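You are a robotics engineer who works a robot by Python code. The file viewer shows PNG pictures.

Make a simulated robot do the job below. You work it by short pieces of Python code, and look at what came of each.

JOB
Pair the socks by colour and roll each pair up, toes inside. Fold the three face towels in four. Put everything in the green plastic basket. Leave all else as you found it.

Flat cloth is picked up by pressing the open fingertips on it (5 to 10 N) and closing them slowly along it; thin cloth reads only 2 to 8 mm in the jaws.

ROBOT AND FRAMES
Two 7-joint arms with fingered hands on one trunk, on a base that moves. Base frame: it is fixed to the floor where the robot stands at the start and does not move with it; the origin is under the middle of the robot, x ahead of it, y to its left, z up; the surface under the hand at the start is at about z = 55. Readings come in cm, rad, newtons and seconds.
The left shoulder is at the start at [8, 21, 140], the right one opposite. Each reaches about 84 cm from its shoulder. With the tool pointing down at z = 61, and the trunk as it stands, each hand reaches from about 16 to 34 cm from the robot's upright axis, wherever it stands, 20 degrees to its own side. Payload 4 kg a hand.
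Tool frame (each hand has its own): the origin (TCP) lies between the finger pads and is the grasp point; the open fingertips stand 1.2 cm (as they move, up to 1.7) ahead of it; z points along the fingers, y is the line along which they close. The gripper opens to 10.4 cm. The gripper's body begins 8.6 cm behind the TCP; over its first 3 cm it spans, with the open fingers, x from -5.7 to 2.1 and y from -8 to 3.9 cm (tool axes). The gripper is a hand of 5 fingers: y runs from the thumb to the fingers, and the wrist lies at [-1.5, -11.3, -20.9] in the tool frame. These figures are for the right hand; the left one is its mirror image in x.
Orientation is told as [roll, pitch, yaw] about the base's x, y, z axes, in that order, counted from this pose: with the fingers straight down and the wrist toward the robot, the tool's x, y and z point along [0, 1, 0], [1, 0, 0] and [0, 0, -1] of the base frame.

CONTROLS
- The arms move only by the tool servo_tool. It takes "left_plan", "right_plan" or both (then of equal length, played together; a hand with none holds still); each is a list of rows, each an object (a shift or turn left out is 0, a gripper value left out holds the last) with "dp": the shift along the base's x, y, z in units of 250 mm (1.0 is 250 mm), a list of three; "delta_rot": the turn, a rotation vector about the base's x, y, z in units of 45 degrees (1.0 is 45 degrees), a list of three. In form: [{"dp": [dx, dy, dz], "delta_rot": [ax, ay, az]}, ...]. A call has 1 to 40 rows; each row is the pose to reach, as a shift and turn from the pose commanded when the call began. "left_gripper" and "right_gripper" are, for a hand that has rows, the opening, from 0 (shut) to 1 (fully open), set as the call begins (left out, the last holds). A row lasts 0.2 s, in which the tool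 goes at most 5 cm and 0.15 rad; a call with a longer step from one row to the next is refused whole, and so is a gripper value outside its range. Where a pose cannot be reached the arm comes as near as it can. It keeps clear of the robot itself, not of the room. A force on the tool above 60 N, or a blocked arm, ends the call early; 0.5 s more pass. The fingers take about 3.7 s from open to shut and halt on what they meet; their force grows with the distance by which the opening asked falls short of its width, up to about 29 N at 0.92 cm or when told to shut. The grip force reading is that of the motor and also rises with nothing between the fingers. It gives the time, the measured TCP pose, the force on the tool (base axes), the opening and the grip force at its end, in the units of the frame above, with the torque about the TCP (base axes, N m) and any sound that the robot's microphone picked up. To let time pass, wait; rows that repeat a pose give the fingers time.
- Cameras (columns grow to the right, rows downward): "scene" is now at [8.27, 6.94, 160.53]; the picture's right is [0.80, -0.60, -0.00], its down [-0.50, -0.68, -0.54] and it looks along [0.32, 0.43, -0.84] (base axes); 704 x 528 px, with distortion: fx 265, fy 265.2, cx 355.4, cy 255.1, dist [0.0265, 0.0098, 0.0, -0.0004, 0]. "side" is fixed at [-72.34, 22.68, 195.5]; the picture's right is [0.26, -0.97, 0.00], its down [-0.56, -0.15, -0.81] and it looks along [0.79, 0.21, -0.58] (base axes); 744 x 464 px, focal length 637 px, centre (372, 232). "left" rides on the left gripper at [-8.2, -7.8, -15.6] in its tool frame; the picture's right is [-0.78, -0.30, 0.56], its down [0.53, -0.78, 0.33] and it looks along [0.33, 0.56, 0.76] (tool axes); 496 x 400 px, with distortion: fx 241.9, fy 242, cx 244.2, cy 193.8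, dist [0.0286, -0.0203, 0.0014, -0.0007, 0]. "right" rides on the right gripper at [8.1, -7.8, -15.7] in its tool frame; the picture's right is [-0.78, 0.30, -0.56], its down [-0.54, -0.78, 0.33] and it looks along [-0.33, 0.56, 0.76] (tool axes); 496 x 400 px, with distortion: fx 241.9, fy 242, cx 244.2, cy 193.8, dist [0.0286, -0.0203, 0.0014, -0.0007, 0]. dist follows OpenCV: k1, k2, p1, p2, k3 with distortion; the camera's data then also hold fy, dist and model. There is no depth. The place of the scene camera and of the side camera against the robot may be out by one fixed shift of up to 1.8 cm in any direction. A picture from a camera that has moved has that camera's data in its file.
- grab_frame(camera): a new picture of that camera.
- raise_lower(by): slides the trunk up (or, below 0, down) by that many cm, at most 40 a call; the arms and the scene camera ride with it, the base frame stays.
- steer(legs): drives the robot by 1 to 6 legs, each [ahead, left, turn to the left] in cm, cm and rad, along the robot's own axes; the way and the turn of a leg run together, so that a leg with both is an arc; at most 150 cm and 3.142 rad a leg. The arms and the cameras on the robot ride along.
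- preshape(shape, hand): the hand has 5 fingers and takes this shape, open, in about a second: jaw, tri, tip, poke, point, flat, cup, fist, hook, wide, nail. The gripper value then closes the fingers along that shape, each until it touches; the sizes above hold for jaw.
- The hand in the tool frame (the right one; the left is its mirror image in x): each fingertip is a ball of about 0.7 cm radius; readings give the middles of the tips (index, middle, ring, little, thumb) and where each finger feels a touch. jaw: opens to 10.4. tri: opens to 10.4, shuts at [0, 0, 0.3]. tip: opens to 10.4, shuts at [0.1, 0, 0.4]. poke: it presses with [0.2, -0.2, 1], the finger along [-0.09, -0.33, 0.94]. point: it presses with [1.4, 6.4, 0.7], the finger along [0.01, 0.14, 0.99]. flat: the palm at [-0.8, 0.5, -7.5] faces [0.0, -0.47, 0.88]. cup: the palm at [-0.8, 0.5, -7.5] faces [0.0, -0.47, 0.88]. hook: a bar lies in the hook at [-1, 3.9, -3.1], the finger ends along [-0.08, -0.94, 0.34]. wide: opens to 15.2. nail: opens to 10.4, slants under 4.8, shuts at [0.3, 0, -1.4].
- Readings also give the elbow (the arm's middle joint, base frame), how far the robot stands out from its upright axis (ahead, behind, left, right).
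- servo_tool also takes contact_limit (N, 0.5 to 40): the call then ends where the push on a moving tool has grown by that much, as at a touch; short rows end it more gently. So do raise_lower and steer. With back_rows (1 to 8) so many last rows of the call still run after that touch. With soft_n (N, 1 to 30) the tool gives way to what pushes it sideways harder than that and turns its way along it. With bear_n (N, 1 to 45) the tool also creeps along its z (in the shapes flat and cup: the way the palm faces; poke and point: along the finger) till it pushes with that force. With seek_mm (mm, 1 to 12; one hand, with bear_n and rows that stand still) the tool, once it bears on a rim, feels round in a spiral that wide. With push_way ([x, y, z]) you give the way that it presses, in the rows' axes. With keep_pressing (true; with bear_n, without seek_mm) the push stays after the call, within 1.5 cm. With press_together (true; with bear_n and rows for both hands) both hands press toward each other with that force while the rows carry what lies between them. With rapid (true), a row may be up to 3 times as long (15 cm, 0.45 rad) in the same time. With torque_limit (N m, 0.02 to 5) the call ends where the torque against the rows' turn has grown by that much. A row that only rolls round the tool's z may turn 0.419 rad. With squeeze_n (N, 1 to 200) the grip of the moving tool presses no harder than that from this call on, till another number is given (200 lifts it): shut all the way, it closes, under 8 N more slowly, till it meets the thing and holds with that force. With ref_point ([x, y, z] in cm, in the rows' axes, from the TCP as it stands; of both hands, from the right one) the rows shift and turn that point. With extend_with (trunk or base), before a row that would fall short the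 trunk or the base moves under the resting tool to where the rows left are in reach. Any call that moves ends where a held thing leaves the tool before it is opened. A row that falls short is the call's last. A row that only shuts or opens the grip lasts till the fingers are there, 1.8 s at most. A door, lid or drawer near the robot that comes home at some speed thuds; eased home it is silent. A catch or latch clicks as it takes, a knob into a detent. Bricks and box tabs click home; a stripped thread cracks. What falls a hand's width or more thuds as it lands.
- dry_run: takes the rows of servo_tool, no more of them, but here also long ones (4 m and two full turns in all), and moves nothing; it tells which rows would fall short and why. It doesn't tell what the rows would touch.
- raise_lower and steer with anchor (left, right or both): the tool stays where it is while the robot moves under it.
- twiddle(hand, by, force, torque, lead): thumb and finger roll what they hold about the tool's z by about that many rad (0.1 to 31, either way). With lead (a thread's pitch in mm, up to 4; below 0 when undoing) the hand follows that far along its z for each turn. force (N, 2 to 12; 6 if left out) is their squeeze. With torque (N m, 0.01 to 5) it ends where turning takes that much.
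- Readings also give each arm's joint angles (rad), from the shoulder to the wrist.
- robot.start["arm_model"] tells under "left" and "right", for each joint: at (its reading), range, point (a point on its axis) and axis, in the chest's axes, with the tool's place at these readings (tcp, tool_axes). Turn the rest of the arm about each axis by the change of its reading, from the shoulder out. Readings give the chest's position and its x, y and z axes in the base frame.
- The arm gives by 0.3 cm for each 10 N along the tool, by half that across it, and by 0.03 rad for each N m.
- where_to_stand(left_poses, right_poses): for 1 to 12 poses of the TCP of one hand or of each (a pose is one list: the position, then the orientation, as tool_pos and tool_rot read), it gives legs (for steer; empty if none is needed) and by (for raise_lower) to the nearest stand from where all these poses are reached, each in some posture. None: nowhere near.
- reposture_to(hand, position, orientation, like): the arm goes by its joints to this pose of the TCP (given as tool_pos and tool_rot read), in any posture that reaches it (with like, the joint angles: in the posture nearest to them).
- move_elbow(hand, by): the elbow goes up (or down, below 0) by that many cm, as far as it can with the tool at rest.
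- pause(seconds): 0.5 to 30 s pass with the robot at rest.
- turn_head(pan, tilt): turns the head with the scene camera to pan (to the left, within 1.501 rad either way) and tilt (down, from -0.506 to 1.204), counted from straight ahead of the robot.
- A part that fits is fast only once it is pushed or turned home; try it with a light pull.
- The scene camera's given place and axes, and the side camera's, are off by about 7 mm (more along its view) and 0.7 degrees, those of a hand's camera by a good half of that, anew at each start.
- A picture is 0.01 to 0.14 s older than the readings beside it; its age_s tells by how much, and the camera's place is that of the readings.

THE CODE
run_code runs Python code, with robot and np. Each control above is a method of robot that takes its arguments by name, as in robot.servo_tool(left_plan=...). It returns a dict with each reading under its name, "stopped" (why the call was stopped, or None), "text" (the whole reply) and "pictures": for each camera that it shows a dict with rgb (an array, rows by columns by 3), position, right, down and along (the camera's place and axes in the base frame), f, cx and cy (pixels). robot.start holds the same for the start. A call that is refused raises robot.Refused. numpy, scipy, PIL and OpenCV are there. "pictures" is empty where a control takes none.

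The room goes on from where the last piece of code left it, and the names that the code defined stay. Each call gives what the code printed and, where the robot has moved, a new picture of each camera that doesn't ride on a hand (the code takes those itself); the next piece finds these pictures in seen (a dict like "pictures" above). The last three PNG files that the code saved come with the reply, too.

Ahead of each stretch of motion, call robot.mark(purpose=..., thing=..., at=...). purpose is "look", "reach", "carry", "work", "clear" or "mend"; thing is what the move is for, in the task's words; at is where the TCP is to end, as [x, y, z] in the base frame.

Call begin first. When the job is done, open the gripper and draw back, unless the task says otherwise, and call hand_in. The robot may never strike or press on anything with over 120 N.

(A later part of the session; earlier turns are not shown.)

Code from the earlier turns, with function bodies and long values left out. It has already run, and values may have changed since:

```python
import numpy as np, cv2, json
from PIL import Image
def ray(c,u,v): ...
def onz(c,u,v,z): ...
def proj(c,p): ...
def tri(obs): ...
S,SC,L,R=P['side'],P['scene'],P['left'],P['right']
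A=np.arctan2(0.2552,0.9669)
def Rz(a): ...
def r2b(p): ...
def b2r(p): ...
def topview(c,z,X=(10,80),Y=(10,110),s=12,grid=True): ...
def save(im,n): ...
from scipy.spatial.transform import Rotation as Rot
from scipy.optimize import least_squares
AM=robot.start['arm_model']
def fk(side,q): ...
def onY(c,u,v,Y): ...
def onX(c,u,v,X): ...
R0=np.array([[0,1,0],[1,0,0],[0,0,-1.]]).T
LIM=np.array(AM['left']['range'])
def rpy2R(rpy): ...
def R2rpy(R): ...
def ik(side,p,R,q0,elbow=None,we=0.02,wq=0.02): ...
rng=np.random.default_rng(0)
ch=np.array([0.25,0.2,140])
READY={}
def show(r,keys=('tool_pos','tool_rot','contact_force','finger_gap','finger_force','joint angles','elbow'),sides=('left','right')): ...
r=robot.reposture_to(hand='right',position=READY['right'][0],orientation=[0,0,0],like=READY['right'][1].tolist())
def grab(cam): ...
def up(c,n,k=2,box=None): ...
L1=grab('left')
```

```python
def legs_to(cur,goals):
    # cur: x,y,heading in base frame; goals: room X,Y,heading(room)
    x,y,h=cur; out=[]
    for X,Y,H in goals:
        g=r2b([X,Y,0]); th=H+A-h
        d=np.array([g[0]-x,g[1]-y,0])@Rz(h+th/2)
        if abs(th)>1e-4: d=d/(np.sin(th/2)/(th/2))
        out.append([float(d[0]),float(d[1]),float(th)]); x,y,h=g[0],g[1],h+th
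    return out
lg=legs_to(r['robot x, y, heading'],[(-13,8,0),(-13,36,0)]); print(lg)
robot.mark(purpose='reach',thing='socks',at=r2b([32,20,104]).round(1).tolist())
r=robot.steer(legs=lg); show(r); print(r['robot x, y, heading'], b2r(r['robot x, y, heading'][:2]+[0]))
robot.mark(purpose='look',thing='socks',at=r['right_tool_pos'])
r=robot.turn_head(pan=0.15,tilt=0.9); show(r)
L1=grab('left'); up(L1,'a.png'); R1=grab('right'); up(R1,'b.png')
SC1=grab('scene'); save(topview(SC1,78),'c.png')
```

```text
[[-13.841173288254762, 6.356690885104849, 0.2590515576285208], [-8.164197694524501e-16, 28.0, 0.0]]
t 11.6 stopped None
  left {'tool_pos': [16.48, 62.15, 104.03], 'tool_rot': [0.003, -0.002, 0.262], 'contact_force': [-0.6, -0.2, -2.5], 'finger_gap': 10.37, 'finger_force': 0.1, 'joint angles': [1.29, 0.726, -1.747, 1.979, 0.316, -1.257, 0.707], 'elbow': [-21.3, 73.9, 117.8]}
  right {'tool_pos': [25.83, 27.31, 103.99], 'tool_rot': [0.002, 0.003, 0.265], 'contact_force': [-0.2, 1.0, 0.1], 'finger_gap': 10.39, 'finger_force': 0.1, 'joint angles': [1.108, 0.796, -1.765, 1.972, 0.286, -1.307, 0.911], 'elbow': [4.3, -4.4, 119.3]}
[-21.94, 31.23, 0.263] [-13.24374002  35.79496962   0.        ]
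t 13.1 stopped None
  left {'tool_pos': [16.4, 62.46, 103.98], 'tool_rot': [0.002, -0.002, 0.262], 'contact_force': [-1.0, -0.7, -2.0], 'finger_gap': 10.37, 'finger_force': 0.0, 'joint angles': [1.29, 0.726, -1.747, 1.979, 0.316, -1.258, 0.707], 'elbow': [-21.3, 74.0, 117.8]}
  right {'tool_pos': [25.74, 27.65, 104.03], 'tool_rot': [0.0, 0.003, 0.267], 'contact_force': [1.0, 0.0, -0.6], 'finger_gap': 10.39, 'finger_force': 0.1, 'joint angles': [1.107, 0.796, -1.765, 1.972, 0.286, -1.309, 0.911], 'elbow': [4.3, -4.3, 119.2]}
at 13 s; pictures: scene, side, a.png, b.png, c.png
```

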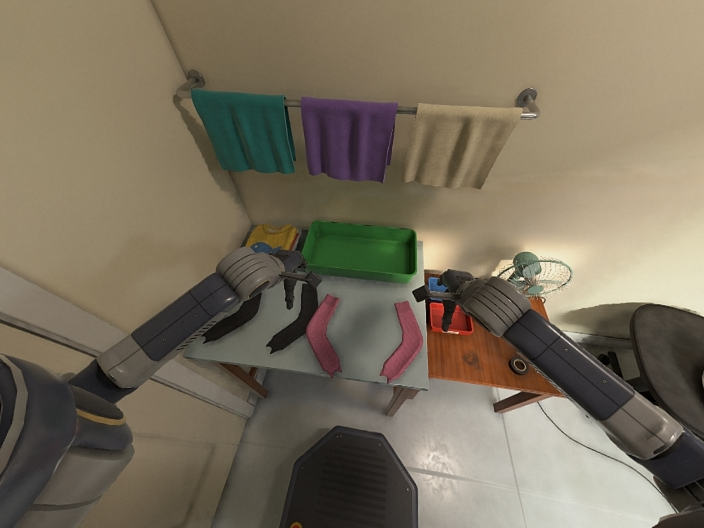

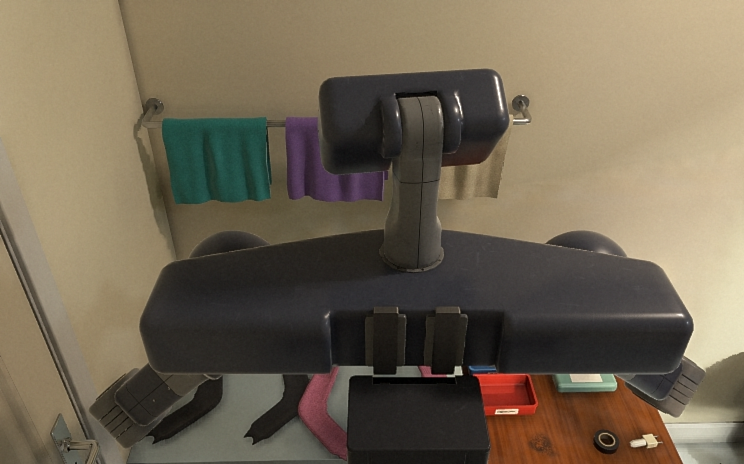

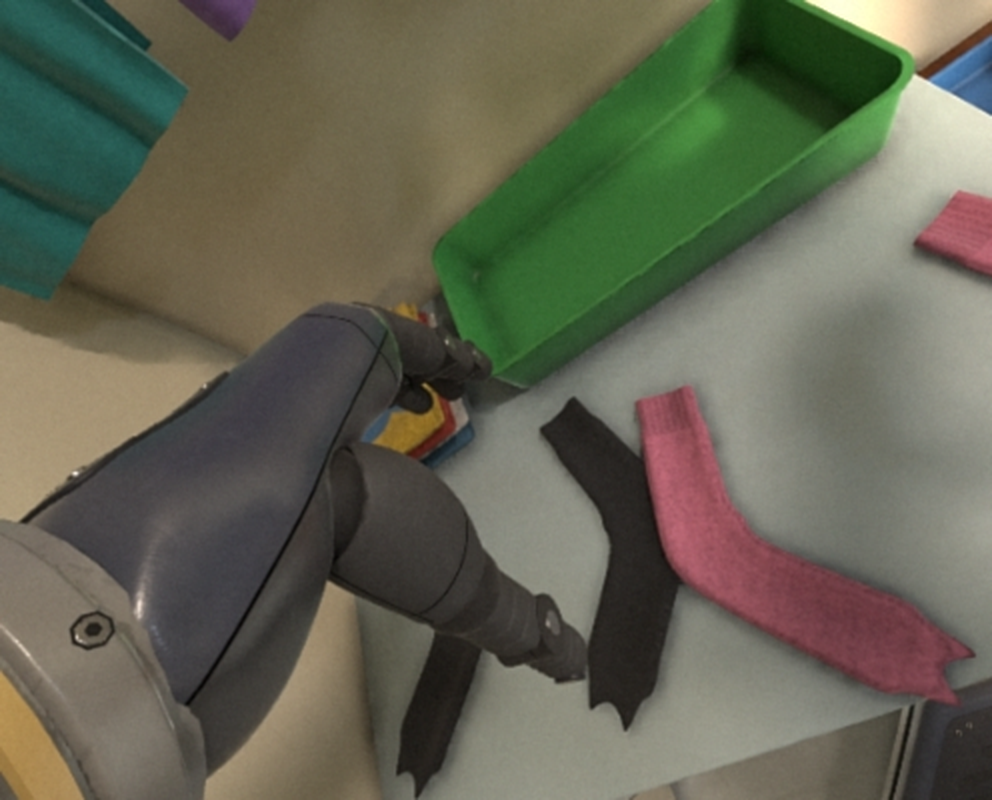

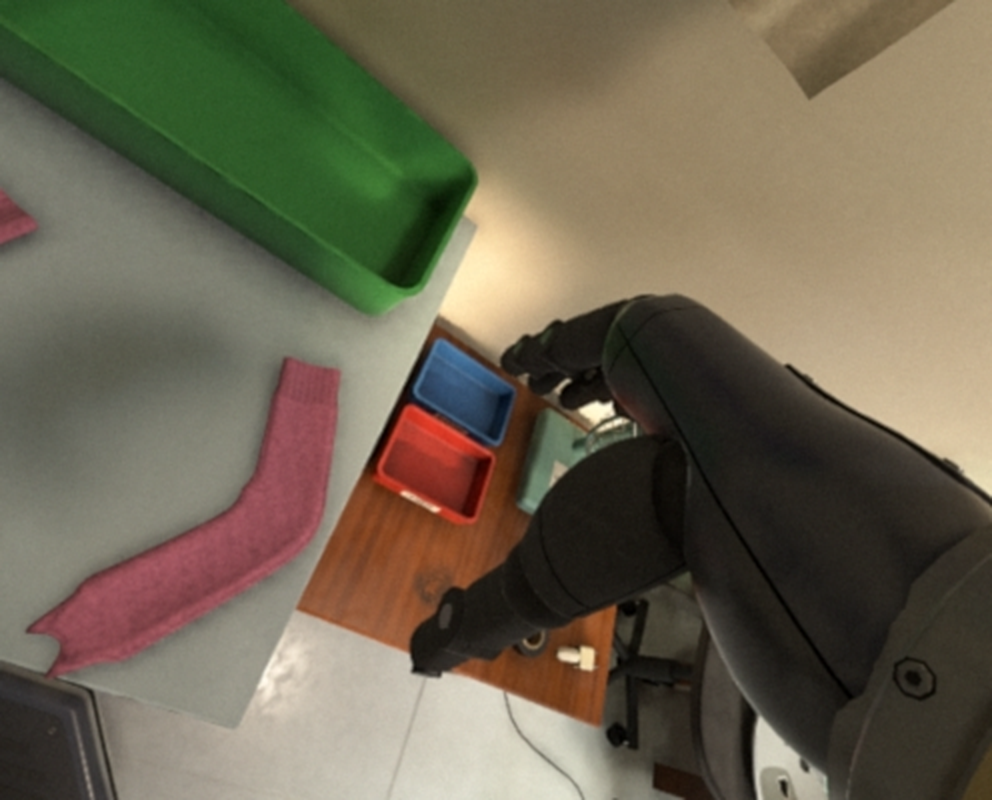

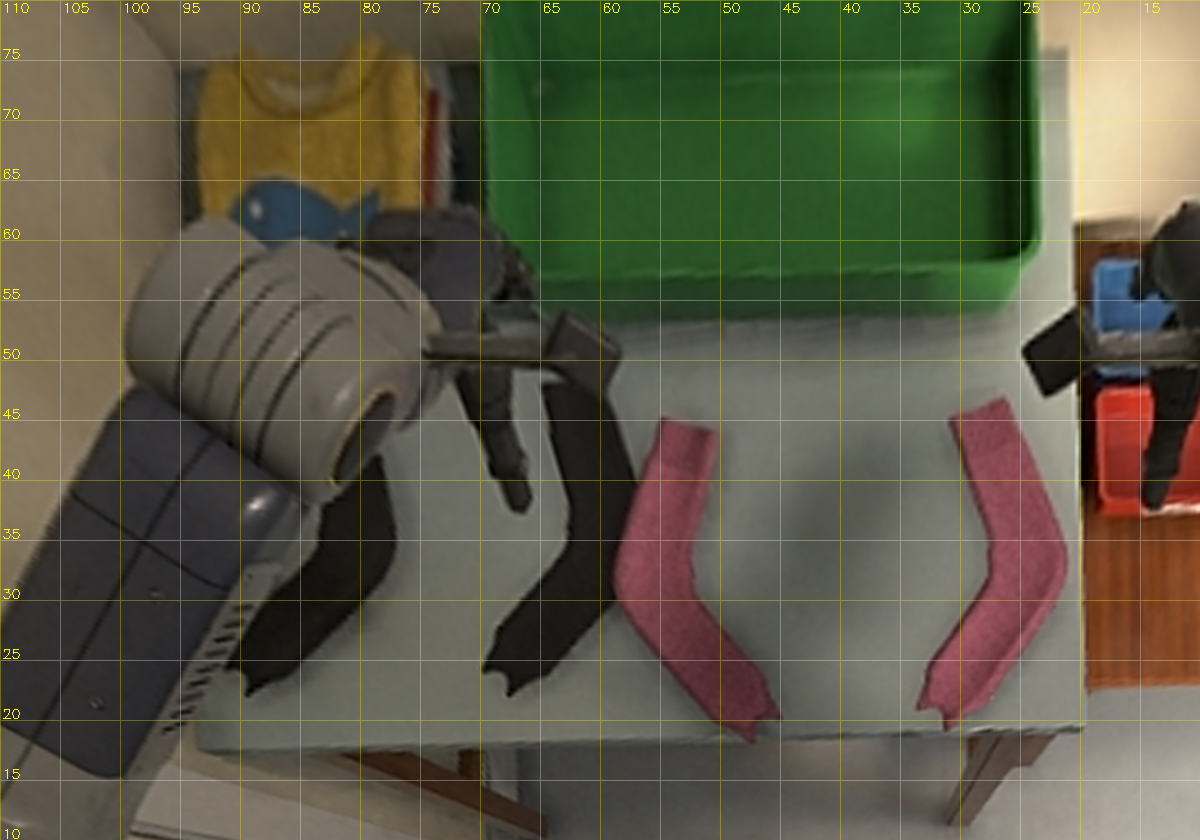

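```python
def T(obs):
    p,e=tri(obs); return b2r(p).round(1),e
print('pink2 cuff L',T([(L1,958/2,192/2),(R1,288/2,358/2)]))
print('pink1 cuff R',T([(L1,690/2,386/2),(R1,36/2,227/2)]))
print('basket BR rim',T([(L1,790/2,0/2),(R1,470/2,165/2)]))
print('pink2 toe',T([(R1,28/2,630/2),(SC1,380,375)]),T([(R1,28/2,630/2),(S,820/2,900/2)]))
print('pink1 toe',T([(L1,975/2,655/2),(S,713/2,905/2)]),T([(L1,956/2,702/2),(S,692/2,918/2)]))
print('table FR',T([(R1,237/2,728/2),(L,985/2,662/2)]),'BR',T([(R1,475/2,222/2),(L,640/2,374/2)]))
a=topview(L1,78,X=(14,56),Y=(16,94),s=16); b=topview(R1,78,X=(14,56),Y=(16,94),s=16)
save(np.vstack([a,b]),'a.png')
up(R1,'b.png',5,(0,170,200,370)); up(L1,'c.png',5,(260,180,496,380))
```

```text
pink2 cuff L (array([41.6, 29. , 84.7]), [0.07, 0.07])
pink1 cuff R (array([42.9, 48.5, 77.9]), [0.35, 0.35])
basket BR rim (array([61.8, 26.5, 90.7]), [2.26, 2.26])
pink2 toe (array([21.2, 32.8, 76.3]), [0.66, 0.66]) (array([21. , 32.1, 76.9]), [0.02, 0.02])
pink1 toe (array([19.5, 43.8, 78.1]), [0.03, 0.03]) (array([17.8, 46. , 78.3]), [0.07, 0.07])
table FR (array([19.7, 18.7, 80.4]), [0.38, 0.38]) BR (array([74.3, 20.2, 78.7]), [0.46, 0.46])
at 13 s; pictures: a.png, b.png, c.png
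```

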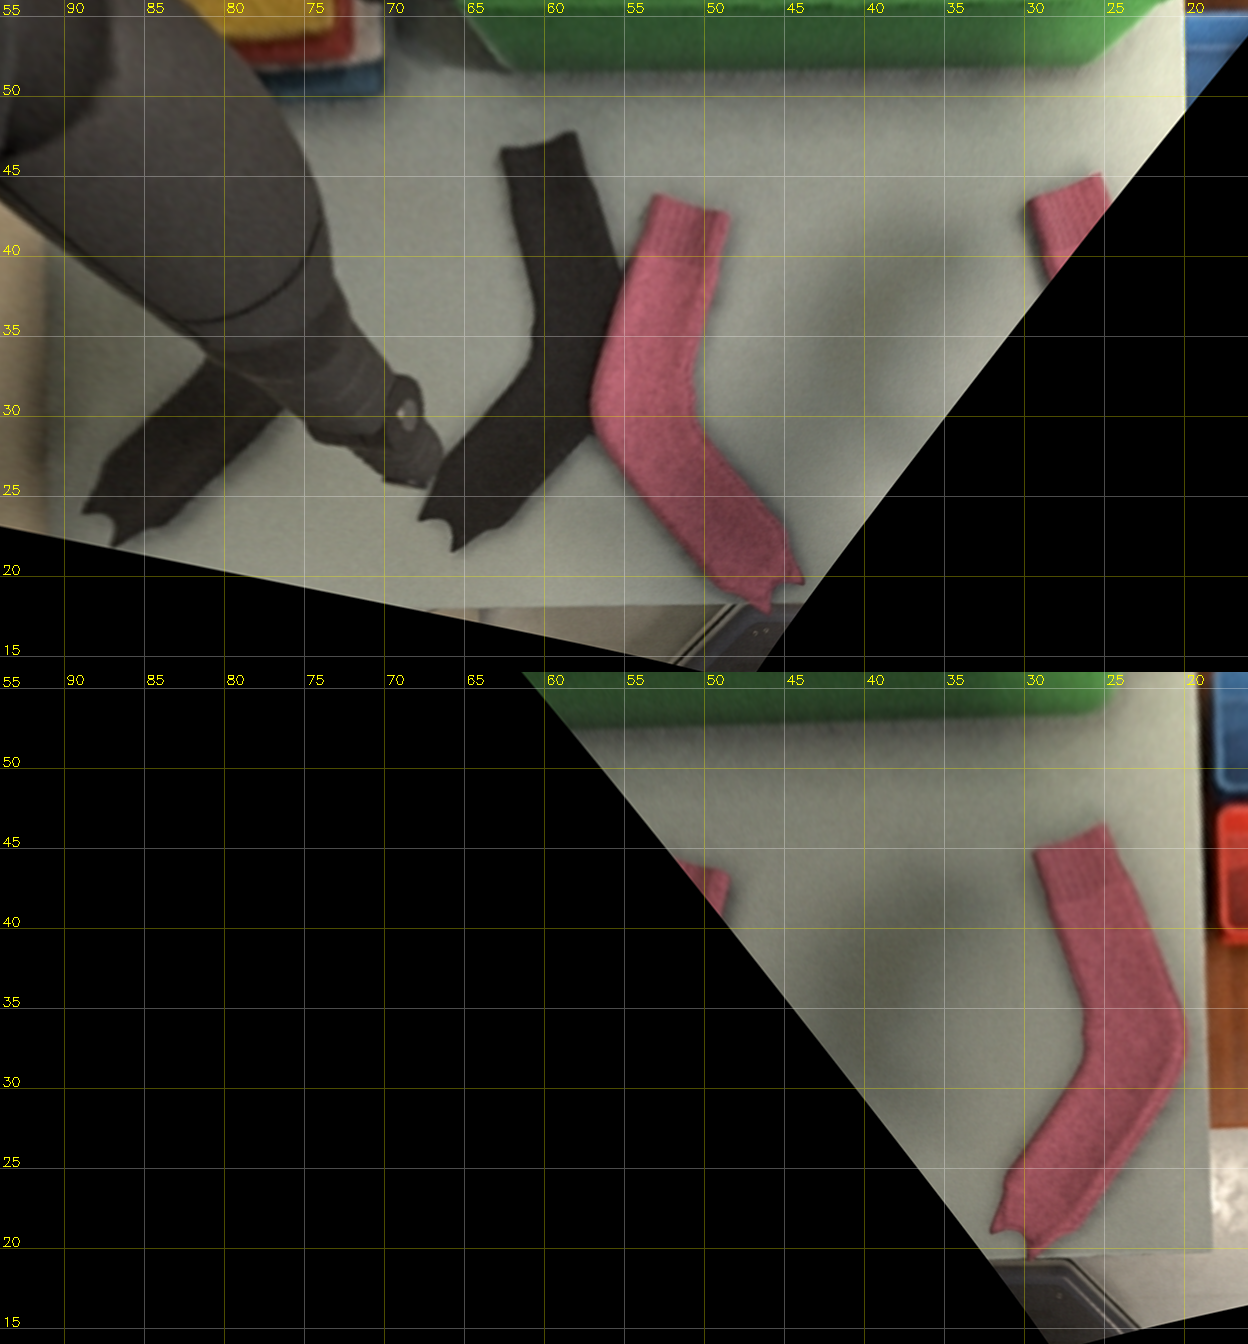

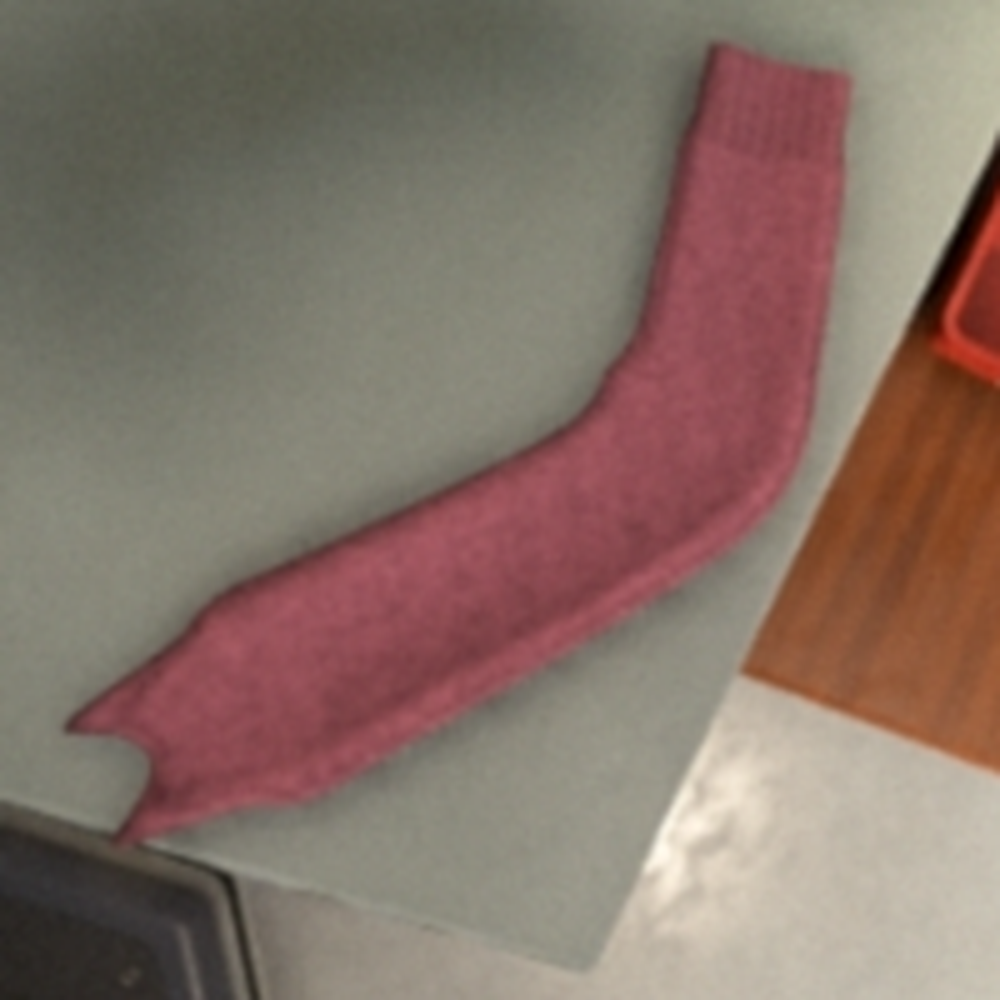

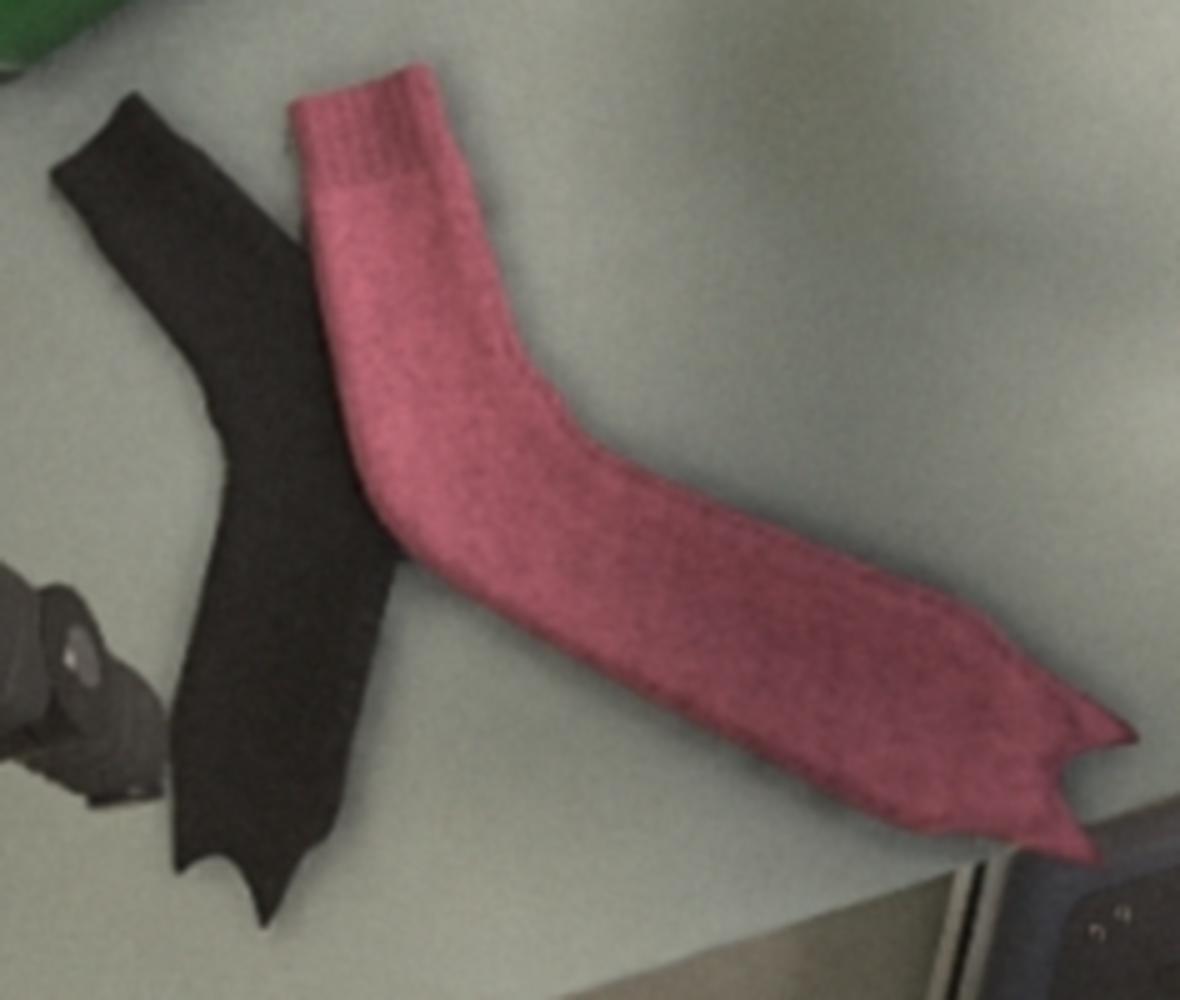

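```python
from scipy.interpolate import PchipInterpolator, CubicSpline
ST={'r':r}
D=np.deg2rad
def poseR(w): # w = X,Y,Z,roll,pitch,yaw (room frame, degrees)
    return r2b(w[:3]), Rz(A)@rpy2R(D(np.array(w[3:6],float)))
YAW={'left':0.,'right':0.}
def cur(side):
    r=ST['r']; p=b2r(r[side+'_tool_pos']); R=Rz(-A)@rpy2R(r[side+'_tool_rot'])
    e=np.rad2deg(R2rpy(R)); e[2]+=360*np.round((YAW[side]-e[2])/360)
    return np.concatenate([p,e])
def dense(W,n=400,smooth=True):
    W=np.array(W,float)
    d=np.maximum(np.linalg.norm(np.diff(W[:,:3],axis=0),axis=1)/4.5,np.linalg.norm(np.diff(W[:,3:],axis=0),axis=1)/8.0)
    s=np.concatenate([[0],np.cumsum(np.maximum(d,1e-3)**0.7)])
    t=np.linspace(0,s[-1],n)
    if smooth and len(W)>2: return PchipInterpolator(s,W,axis=0)(t)
    return np.stack([np.interp(t,s,W[:,i]) for i in range(6)],1)
def sample(Ws,v=4.0,w=0.125,nmin=1,ease=True,smooth=True):
    # Ws: dict side -> waypoint list (with start). common timing when the lists are equally long
    sides=list(Ws); n=400
    if len(sides)==2 and len(Ws[sides[0]])==len(Ws[sides[1]]):
        W=np.hstack([np.array(Ws[s],float) for s in sides])
        d=np.max([np.maximum(np.linalg.norm(np.diff(W[:,6*i:6*i+3],axis=0),axis=1)/4.5,np.linalg.norm(np.diff(W[:,6*i+3:6*i+6],axis=0),axis=1)/8.0) for i in range(2)],0)
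        s_=np.concatenate([[0],np.cumsum(np.maximum(d,1e-3)**0.7)]); t=np.linspace(0,s_[-1],n)
        DD=PchipInterpolator(s_,W,axis=0)(t) if smooth and len(W)>2 else np.stack([np.interp(t,s_,W[:,i]) for i in range(12)],1)
        Dn={s:DD[:,6*i:6*i+6] for i,s in enumerate(sides)}
    else: Dn={s:dense(Ws[s],n,smooth) for s in sides}
    cost=np.zeros(n-1)+1e-9
    for s in sides:
        Q=Dn[s]; Rr=Rot.from_euler('xyz',D(Q[:,3:]))
        cost=np.maximum(cost,np.maximum(np.linalg.norm(np.diff(Q[:,:3],axis=0),axis=1)/v,(Rr[1:]*Rr[:-1].inv()).magnitude()/w))
    c=np.concatenate([[0],np.cumsum(cost)])
    N=max(nmin,int(np.ceil(c[-1]+(1.2 if ease and c[-1]>1 else 0))))
    ws=np.ones(N)
    if ease and N>=3: ws[0]=0.5; ws[-1]=0.4
    u=np.cumsum(ws)/ws.sum()*c[-1]
    return {s:np.stack([np.interp(u,c,Dn[s][:,i]) for i in range(6)],1) for s in sides}
def rows_of(side,Q):
    r=ST['r']; p0=np.array(r[side+'_tool_pos']); Rr0=rpy2R(r[side+'_tool_rot']); out=[]
    for w in Q:
        p,Rr=poseR(w)
        out.append({'dp':((p-p0)/25).tolist(),'delta_rot':(Rot.from_matrix(Rr@Rr0.T).as_rotvec()/(np.pi/4)).tolist()})
    return out
def chest():
    r=ST['r']; return np.array(r['chest position']), np.array(r['chest axes']).T
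def simq(side,Q,q=None,every=1,pr=True):
    c,Rc=chest(); q=np.array(ST['r'][side+'_joint angles']) if q is None else q
    for i,w in enumerate(Q):
        p,Rr=poseR(w); q,e,el=ik(side,Rc.T@(p-c),Rc.T@Rr,q,wq=0.05)
        if pr and (i%every==0 or i==len(Q)-1): print(np.round(w,0),q.round(2),round(e,1),b2r(Rc@el+c).round(0))
    return q
def st(sides=('left','right')):
    r=ST['r']; print('t',r['clock'],'stopped:',r['stopped'],'chest z',r['chest position'][2])
    for s in sides:
        print(' ',s,cur(s).round(1).tolist(),'F',b2r(r[s+'_contact_force']).round(1).tolist(),'gap',r[s+'_finger_gap'],'gf',r[s+'_finger_force'],'q',np.round(r[s+'_joint angles'],2).tolist(),'elb',b2r(r[s+'_elbow']).round(0).tolist())
def plan(left=None,right=None,hold=0,**k):
    Ws={s:[cur(s)]+[np.array(x,float) for x in w] for s,w in (('left',left),('right',right)) if w is not None}
    Q=sample(Ws,**k)
    if hold: Q={s:np.vstack([q]+[q[-1:]]*hold) for s,q in Q.items()}
    return Q
def dry(Q):
    d=robot.dry_run(**{s+'_plan':rows_of(s,q) for s,q in Q.items()}); print('rows',len(next(iter(Q.values()))),d['text'][:700])
def run(Q,lg=None,rg=None,quiet=False,**k):
    a={s+'_plan':rows_of(s,q) for s,q in Q.items()}
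    if lg is not None: a['left_gripper']=float(np.clip(lg/10.4,0,1))
    if rg is not None: a['right_gripper']=float(np.clip(rg/10.4,0,1))
    ST['r']=robot.servo_tool(**a,**k)
    for s,q in Q.items(): YAW[s]=q[-1][5]
    if not quiet: st(list(Q))
    return ST['r']
def mark(purpose,thing,at): robot.mark(purpose=purpose,thing=thing,at=r2b(np.array(at[:3],float)).round(1).tolist())
st()
Q=plan(right=[[23.3,29,84,0,0,148]]); dry(Q); q=simq('right',Q['right'],every=4)
Q2=sample({'right':[[23.3,29,79,0,0,148],[30,28,105,0,0,130],[42,45,110,0,0,20],[22,47,82,0,-30,36]]}); simq('right',Q2['right'],q=q,every=4)
```

```text
t 13.1 stopped: None chest z 139.97
  left [31.8, 56.2, 104.0, 0.1, -0.1, 0.2] F [-1.1, -0.4, -2.0] gap 10.37 gf 0.0 q [1.29, 0.73, -1.75, 1.98, 0.32, -1.26, 0.71] elb [-2.0, 77.0, 118.0]
  right [31.9, 20.2, 104.0, 0.0, 0.2, 0.5] F [1.0, -0.3, -0.6] gap 10.39 gf 0.1 q [1.11, 0.8, -1.76, 1.97, 0.29, -1.31, 0.91] elb [3.0, -5.0, 119.0]
rows 22 every row is in reach
right fingertips at the last pose, as now bent (base frame): [[9.4, 35.1, 83.7], [9.8, 36.7, 83.6], [10.3, 38.3, 84.0], [11.0, 39.7, 85.9], [20.8, 32.2, 83.8]]
[ 32.  20. 104.   0.   0.   4.] [ 1.12  0.81 -1.79  1.96  0.31 -1.25  0.86] 0.0 [  3.  -6. 120.]
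[ 30.  22. 100.   0.   0.  32.] [ 1.17  0.98 -1.97  1.86  0.63 -0.82  0.43] 0.0 [  3.  -9. 124.]
[28. 24. 96.  0.  0. 60.] [ 1.    1.17 -2.12  1.67  1.24 -0.48 -0.27] 0.0 [  9. -10. 129.]
[27. 25. 92.  0.  0. 89.] [ 0.89  1.03 -2.02  1.43  1.7  -0.73 -1.17] 0.0 [ 10.  -7. 125.]
[ 25.  27.  88.   0.   0. 117.] [ 0.66  0.95 -1.93  1.16  1.82 -1.   -1.69] 0.0 [ 14.  -2. 123.]
[ 23.  29.  84.   0.   0. 145.] [ 0.35  0.91 -1.88  0.88  1.86 -1.2  -2.11] 0.0 [ 17.   5. 122.]
[ 23.  29.  84.   0.   0. 148.] [ 0.31  0.91 -1.88  0.85  1.86 -1.21 -2.14] 0.0 [ 17.   6. 122.]
[ 24.  29.  81.   0.   0. 148.] [ 0.22  0.85 -1.84  0.67  1.89 -1.2  -2.25] 0.0 [ 17.   8. 121.]
[ 27.  28.  96.   0.   0. 142.] [ 0.47  1.14 -1.82  1.15  1.91 -1.32 -1.88] 0.0 [ 19.   1. 128.]
[ 32.  29. 106.   0.   0. 120.] [ 0.56  1.31 -1.7   1.27  2.01 -1.28 -1.5 ] 0.0 [ 19.  -2. 132.]
[ 35.  32. 108.   0.   0.  92.] [ 0.56  1.36 -1.71  1.37  1.92 -0.97 -0.98] 0.0 [ 19.  -2. 134.]
[ 38.  37. 109.   0.   0.  65.] [ 0.46  1.48 -1.84  1.45  1.62 -0.66 -0.17] 0.0 [ 21.  -0. 138.]
[ 41.  41. 110.   0.   0.  37.] [ 0.25  1.52 -1.85  1.43  1.09 -0.77  0.8 ] 0.0 [ 24.   6. 139.]
[ 39.  46. 105.   0.  -5.  21.] [ 0.04  1.39 -1.9   1.4   0.65 -0.97  1.43] 0.0 [ 24.  12. 135.]
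[ 30.  47.  93.   0. -19.  26.] [ 0.03  0.98 -2.15  1.39 -0.19 -1.03  1.94] 0.0 [ 20.  13. 124.]
[ 22.  47.  82.   0. -30.  36.] [-0.12  0.66 -2.35  1.   -0.73 -1.09  2.41] 0.0 [ 15.  16. 117.]
at 13 s; pictures: scene, side
```

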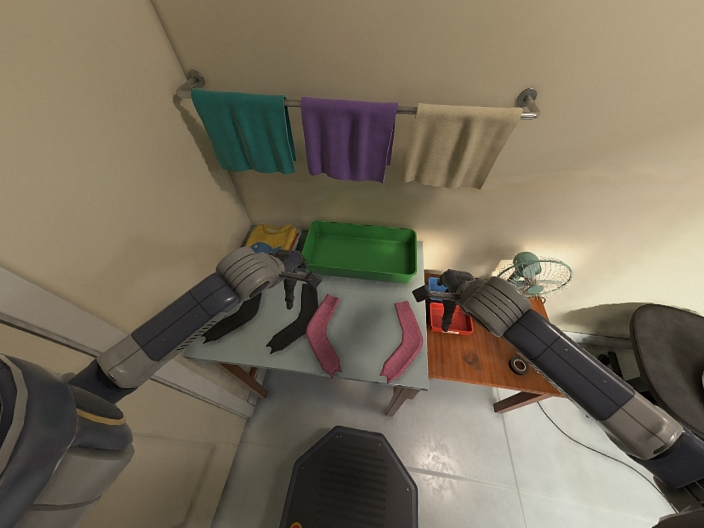

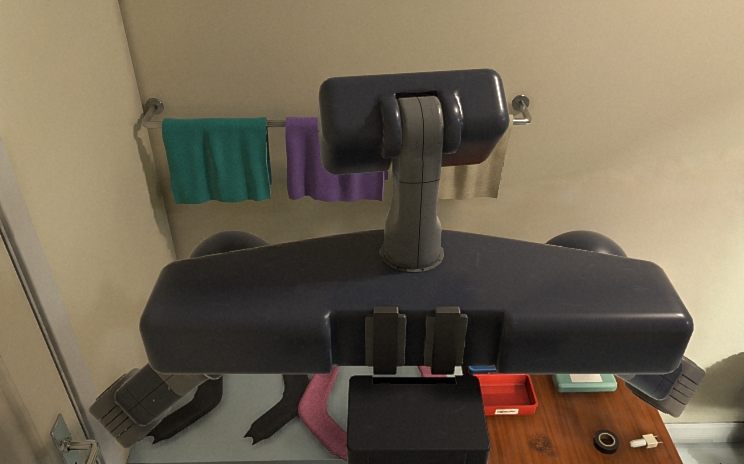

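```python
Q=plan(right=[[23.6,28.6,83.5,0,0,145]],left=[[33,68,102,0,0,-15]]); simq('left',Q['left'],every=10)
mark('reach','pink sock',[23.6,28.6,79.5])
run(Q,rg=4.6)
print(ST['r']['right_fingertips'])
R2=grab('right'); up(R2,'a.png'); L2=grab('left'); up(L2,'b.png'); save(topview(R2,78.5,X=(14,50),Y=(14,60),s=22),'c.png')
```

```text
[ 32.  56. 104.   0.  -0.  -0.] [ 1.3   0.73 -1.74  1.97  0.33 -1.24  0.69] 0.0 [ -2.  77. 118.]
[ 32.  62. 103.   0.  -0.  -7.] [ 1.45  0.87 -1.77  1.88  0.61 -1.02  0.41] 0.0 [ -5.  80. 121.]
[ 33.  68. 102.   0.  -0. -15.] [ 1.51  1.   -1.76  1.73  0.95 -0.85  0.05] 0.0 [ -6.  82. 124.]
[ 33.  68. 102.   0.   0. -15.] [ 1.51  1.   -1.76  1.72  0.96 -0.85  0.03] 0.0 [ -6.  82. 124.]
t 18.7 stopped: None chest z 139.95
  left [32.9, 67.9, 102.0, -0.1, 0.0, -15.1] F [1.1, -0.6, -1.6] gap 10.37 gf 0.1 q [1.52, 1.0, -1.77, 1.74, 0.95, -0.85, 0.04] elb [-6.0, 83.0, 124.0]
  right [23.6, 28.5, 83.4, 0.1, -0.4, 144.8] F [-0.4, -1.1, 0.6] gap 4.57 gf 0.0 q [0.34, 0.92, -1.93, 0.84, 1.93, -1.17, -2.15] elb [17.0, 5.0, 122.0]
[[0.63, 2.99, 0.42], [-1.08, 3.02, 0.43], [-2.7, 3.13, 0.02], [-4.22, 3.29, -1.24], [0.04, -3.05, 0.3]]
at 19 s; pictures: scene, side, a.png, b.png, c.png
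```

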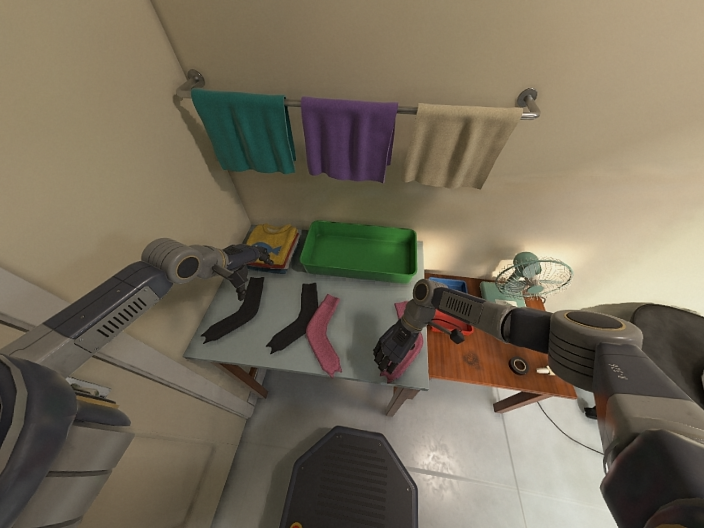

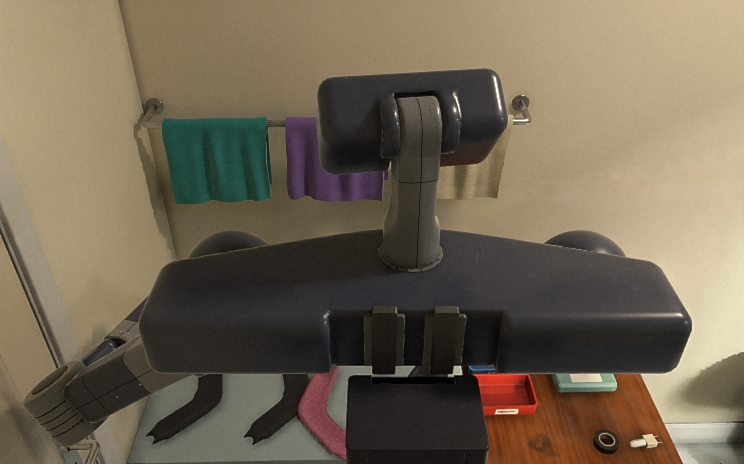

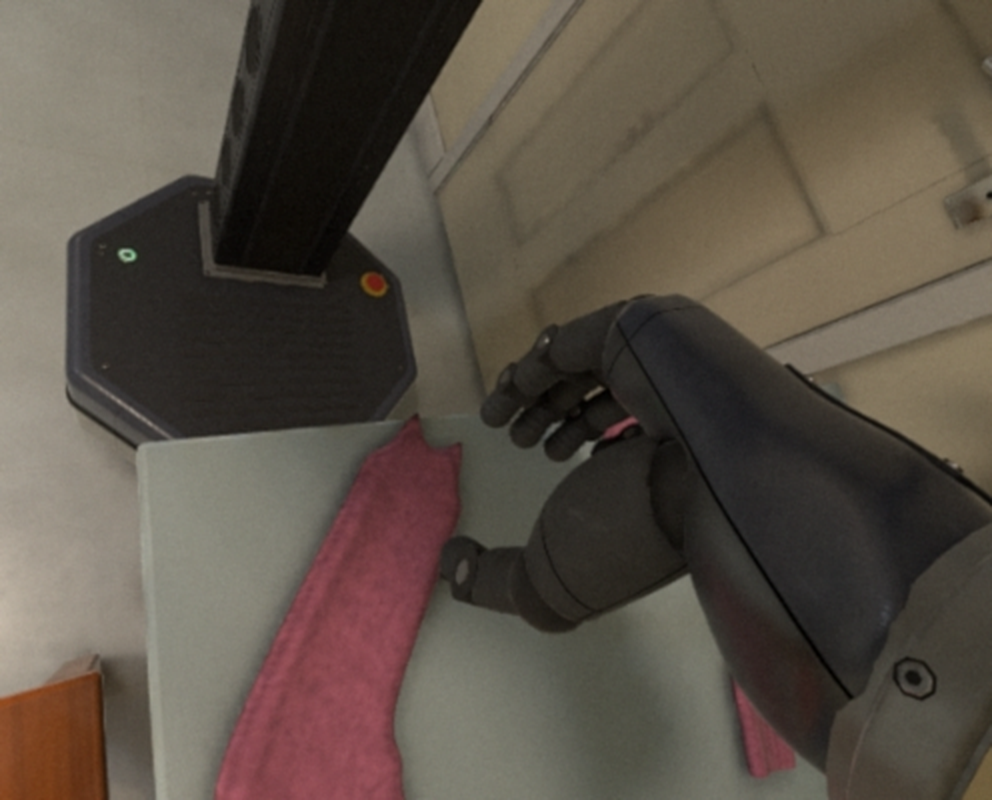

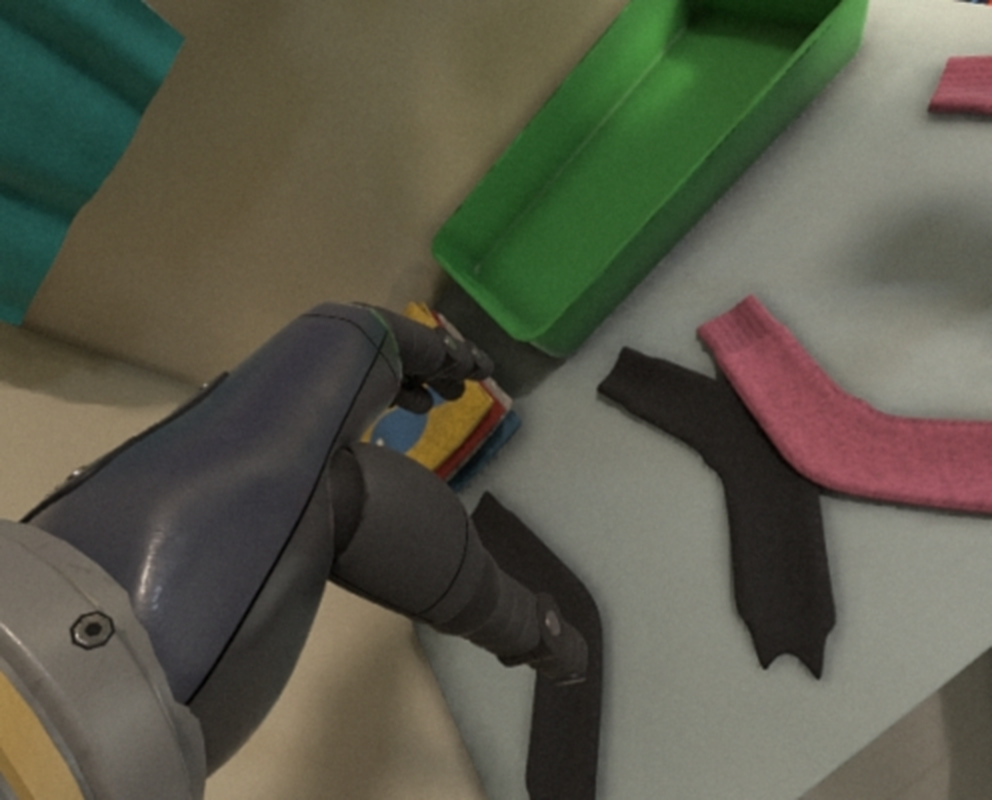

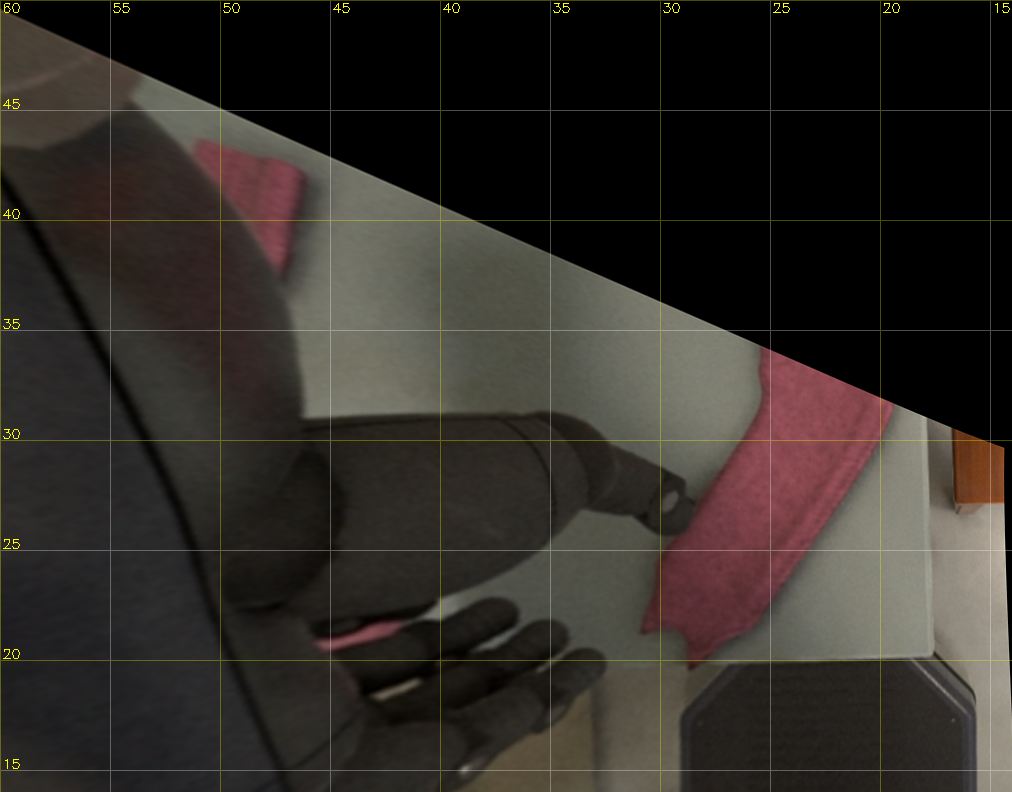

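```python
print(T([(R1,28/2,630/2),(R2,461/2,443/2)]),T([(R1,48/2,677/2),(R2,417/2,414/2)]),T([(R1,237/2,728/2),(R2,141/2,444/2)]))
print('cuff1',T([(R1,36/2,227/2),(R2,755/2,777/2),(L2,752/2,295/2),(L1,690/2,386/2)]))
print('black toe',T([(L1,590/2,708/2),(L2,767/2,669/2)]),T([(L1,626/2,731/2),(L2,819/2,680/2)]))
def tips(side):
    r=ST['r']; return np.array(r[side+'_tool_pos'])+np.array(r[side+'_fingertips'])@rpy2R(r[side+'_tool_rot']).T
print(proj(R2,tips('right'))*2, b2r(tips('right')).round(1))
save(topview(R2,77.2,X=(14,36),Y=(14,40),s=35),'c.png')
```

```text
(array([20.9, 32.1, 76.7]), [0.01, 0.01]) (array([19.1, 29.6, 76.8]), [0.01, 0.01]) (array([19.7, 17.8, 76.3]), [0.02, 0.02])
cuff1 (array([43.2, 48.6, 77. ]), [0.45, 0.43, 0.51, 0.35])
black toe (array([23.3, 68.7, 76. ]), [0.18, 0.18]) (array([21.1, 66.7, 75.5]), [0.12, 0.12])
[[488.82627485 408.48861992]
 [518.92804679 428.23037163]
 [552.46176254 442.19681739]
 [597.50462342 449.44742074]
 [453.57297581 550.49645398]] [[20.8 29.7 83. ]
 [21.8 31.1 83. ]
 [22.6 32.5 83.4]
 [23.4 33.8 84.7]
 [26.1 26.7 83.1]]
at 19 s; pictures: c.png
```

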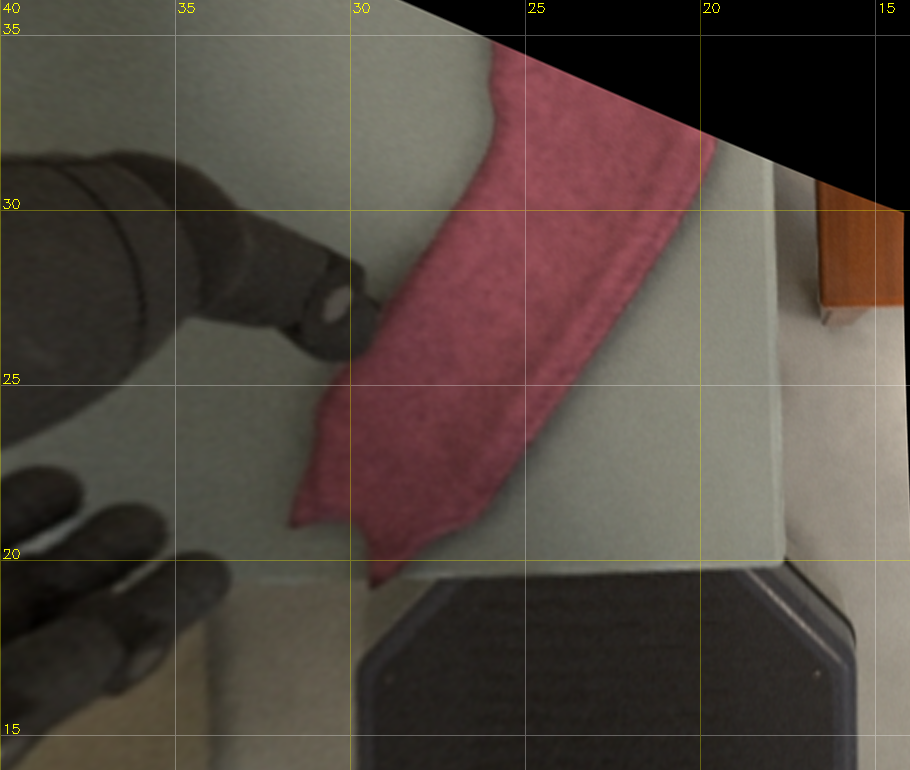

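```python
run(plan(right=[[23.7,27.9,80,0,0,146],[23.7,27.9,76.3,0,0,146]],v=1.5),rg=3.8,contact_limit=5)
R3=grab('right'); up(R3,'a.png',4,(130,130,380,330))
def hold(sides,n):
    return {s:np.array([cur(s)]*n) for s in sides}
if ST['r']['stopped']:
    run(hold(['right'],10),rg=0,bear_n=6,squeeze_n=12)
    print(ST['r']['text'])
    R4=grab('right'); up(R4,'b.png',4,(130,130,380,330))
```

```text
t 22.1 stopped: stopped in row 6 (right hand): the force on the tool changed by as much as was asked; the commanded pose now lies on the row's line, as far along as the tool got chest z 139.94
  right [23.7, 27.9, 77.3, 0.1, 0.4, 145.9] F [-0.9, -0.2, 3.1] gap 3.77 gf 0.2 q [0.15, 0.79, -1.81, 0.48, 1.94, -1.17, -2.37] elb [16.0, 10.0, 119.0]
t 26.3 stopped: None chest z 139.95
  right [23.8, 27.8, 77.3, 0.1, 0.6, 145.8] F [0.7, -1.1, 6.2] gap 0.0 gf 12.0 q [0.15, 0.79, -1.81, 0.48, 1.94, -1.17, -2.37] elb [16.0, 10.0, 119.0]
clock: 26.3
left_tool_pos: [14.44, 74.05, 102.01]
left_tool_rot: [-0.002, 0.0, -0.005]
left_contact_force: [2.5, 0.2, -1.2]
left_mean force: [2.38, 0.18, -1.2]
left_moment: [0.12, 0.21, -0.11]
left_finger_gap: 10.37
left_finger_force: 0.0
left_shape: jaw
left_fingertips: [[-0.54, 5.81, 0.32], [1.15, 5.92, 0.41], [2.75, 6.05, 0.04], [4.29, 5.66, -1.85], [-0.01, -5.88, 0.15]]
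left_joint angles: [1.52, 1.005, -1.773, 1.74, 0.953, -0.846, 0.044]
left_elbow: [-27.0, 78.3, 124.2]
right_tool_pos: [15.9, 32.99, 77.28]
right_tool_rot: [0.002, 0.01, 2.803]
right_contact_force: [1.0, -0.9, 6.2]
right_mean force: [1.01, -0.81, 6.04]
right_moment: [0.0, -0.03, 0.06]
right_finger_gap: 0.0
right_finger_force: 12.0
right_shape: jaw
right_fingertips: [[0.57, 0.43, 0.51], [-1.03, 0.3, 0.35], [-2.73, 0.01, 0.07], [-4.33, 0.22, -1.15], [-0.09, -0.76, 0.32]]
right_joint angles: [0.15, 0.787, -1.808, 0.48, 1.941, -1.171, -2.367]
right_elbow: [13.0, 13.7, 119.1]
right joints allow a turn about the tool's z of: [1.396, -0.873]
trunk travel left (down, up): [-77.5, 6.5]
robot x, y, heading: [-21.96, 31.27, 0.263]
stands out: [54.0, 27.0, 54.0, 32.0]
chest position: [-21.68, 31.58, 139.95]
chest axes: [[0.9654, 0.2607, -0.0019], [-0.2607, 0.9654, -0.0008], [0.0016, 0.0013, 1.0]]
head pan, tilt: [0.148, 0.901]
at 26 s; pictures: scene, side, a.png, b.png
```

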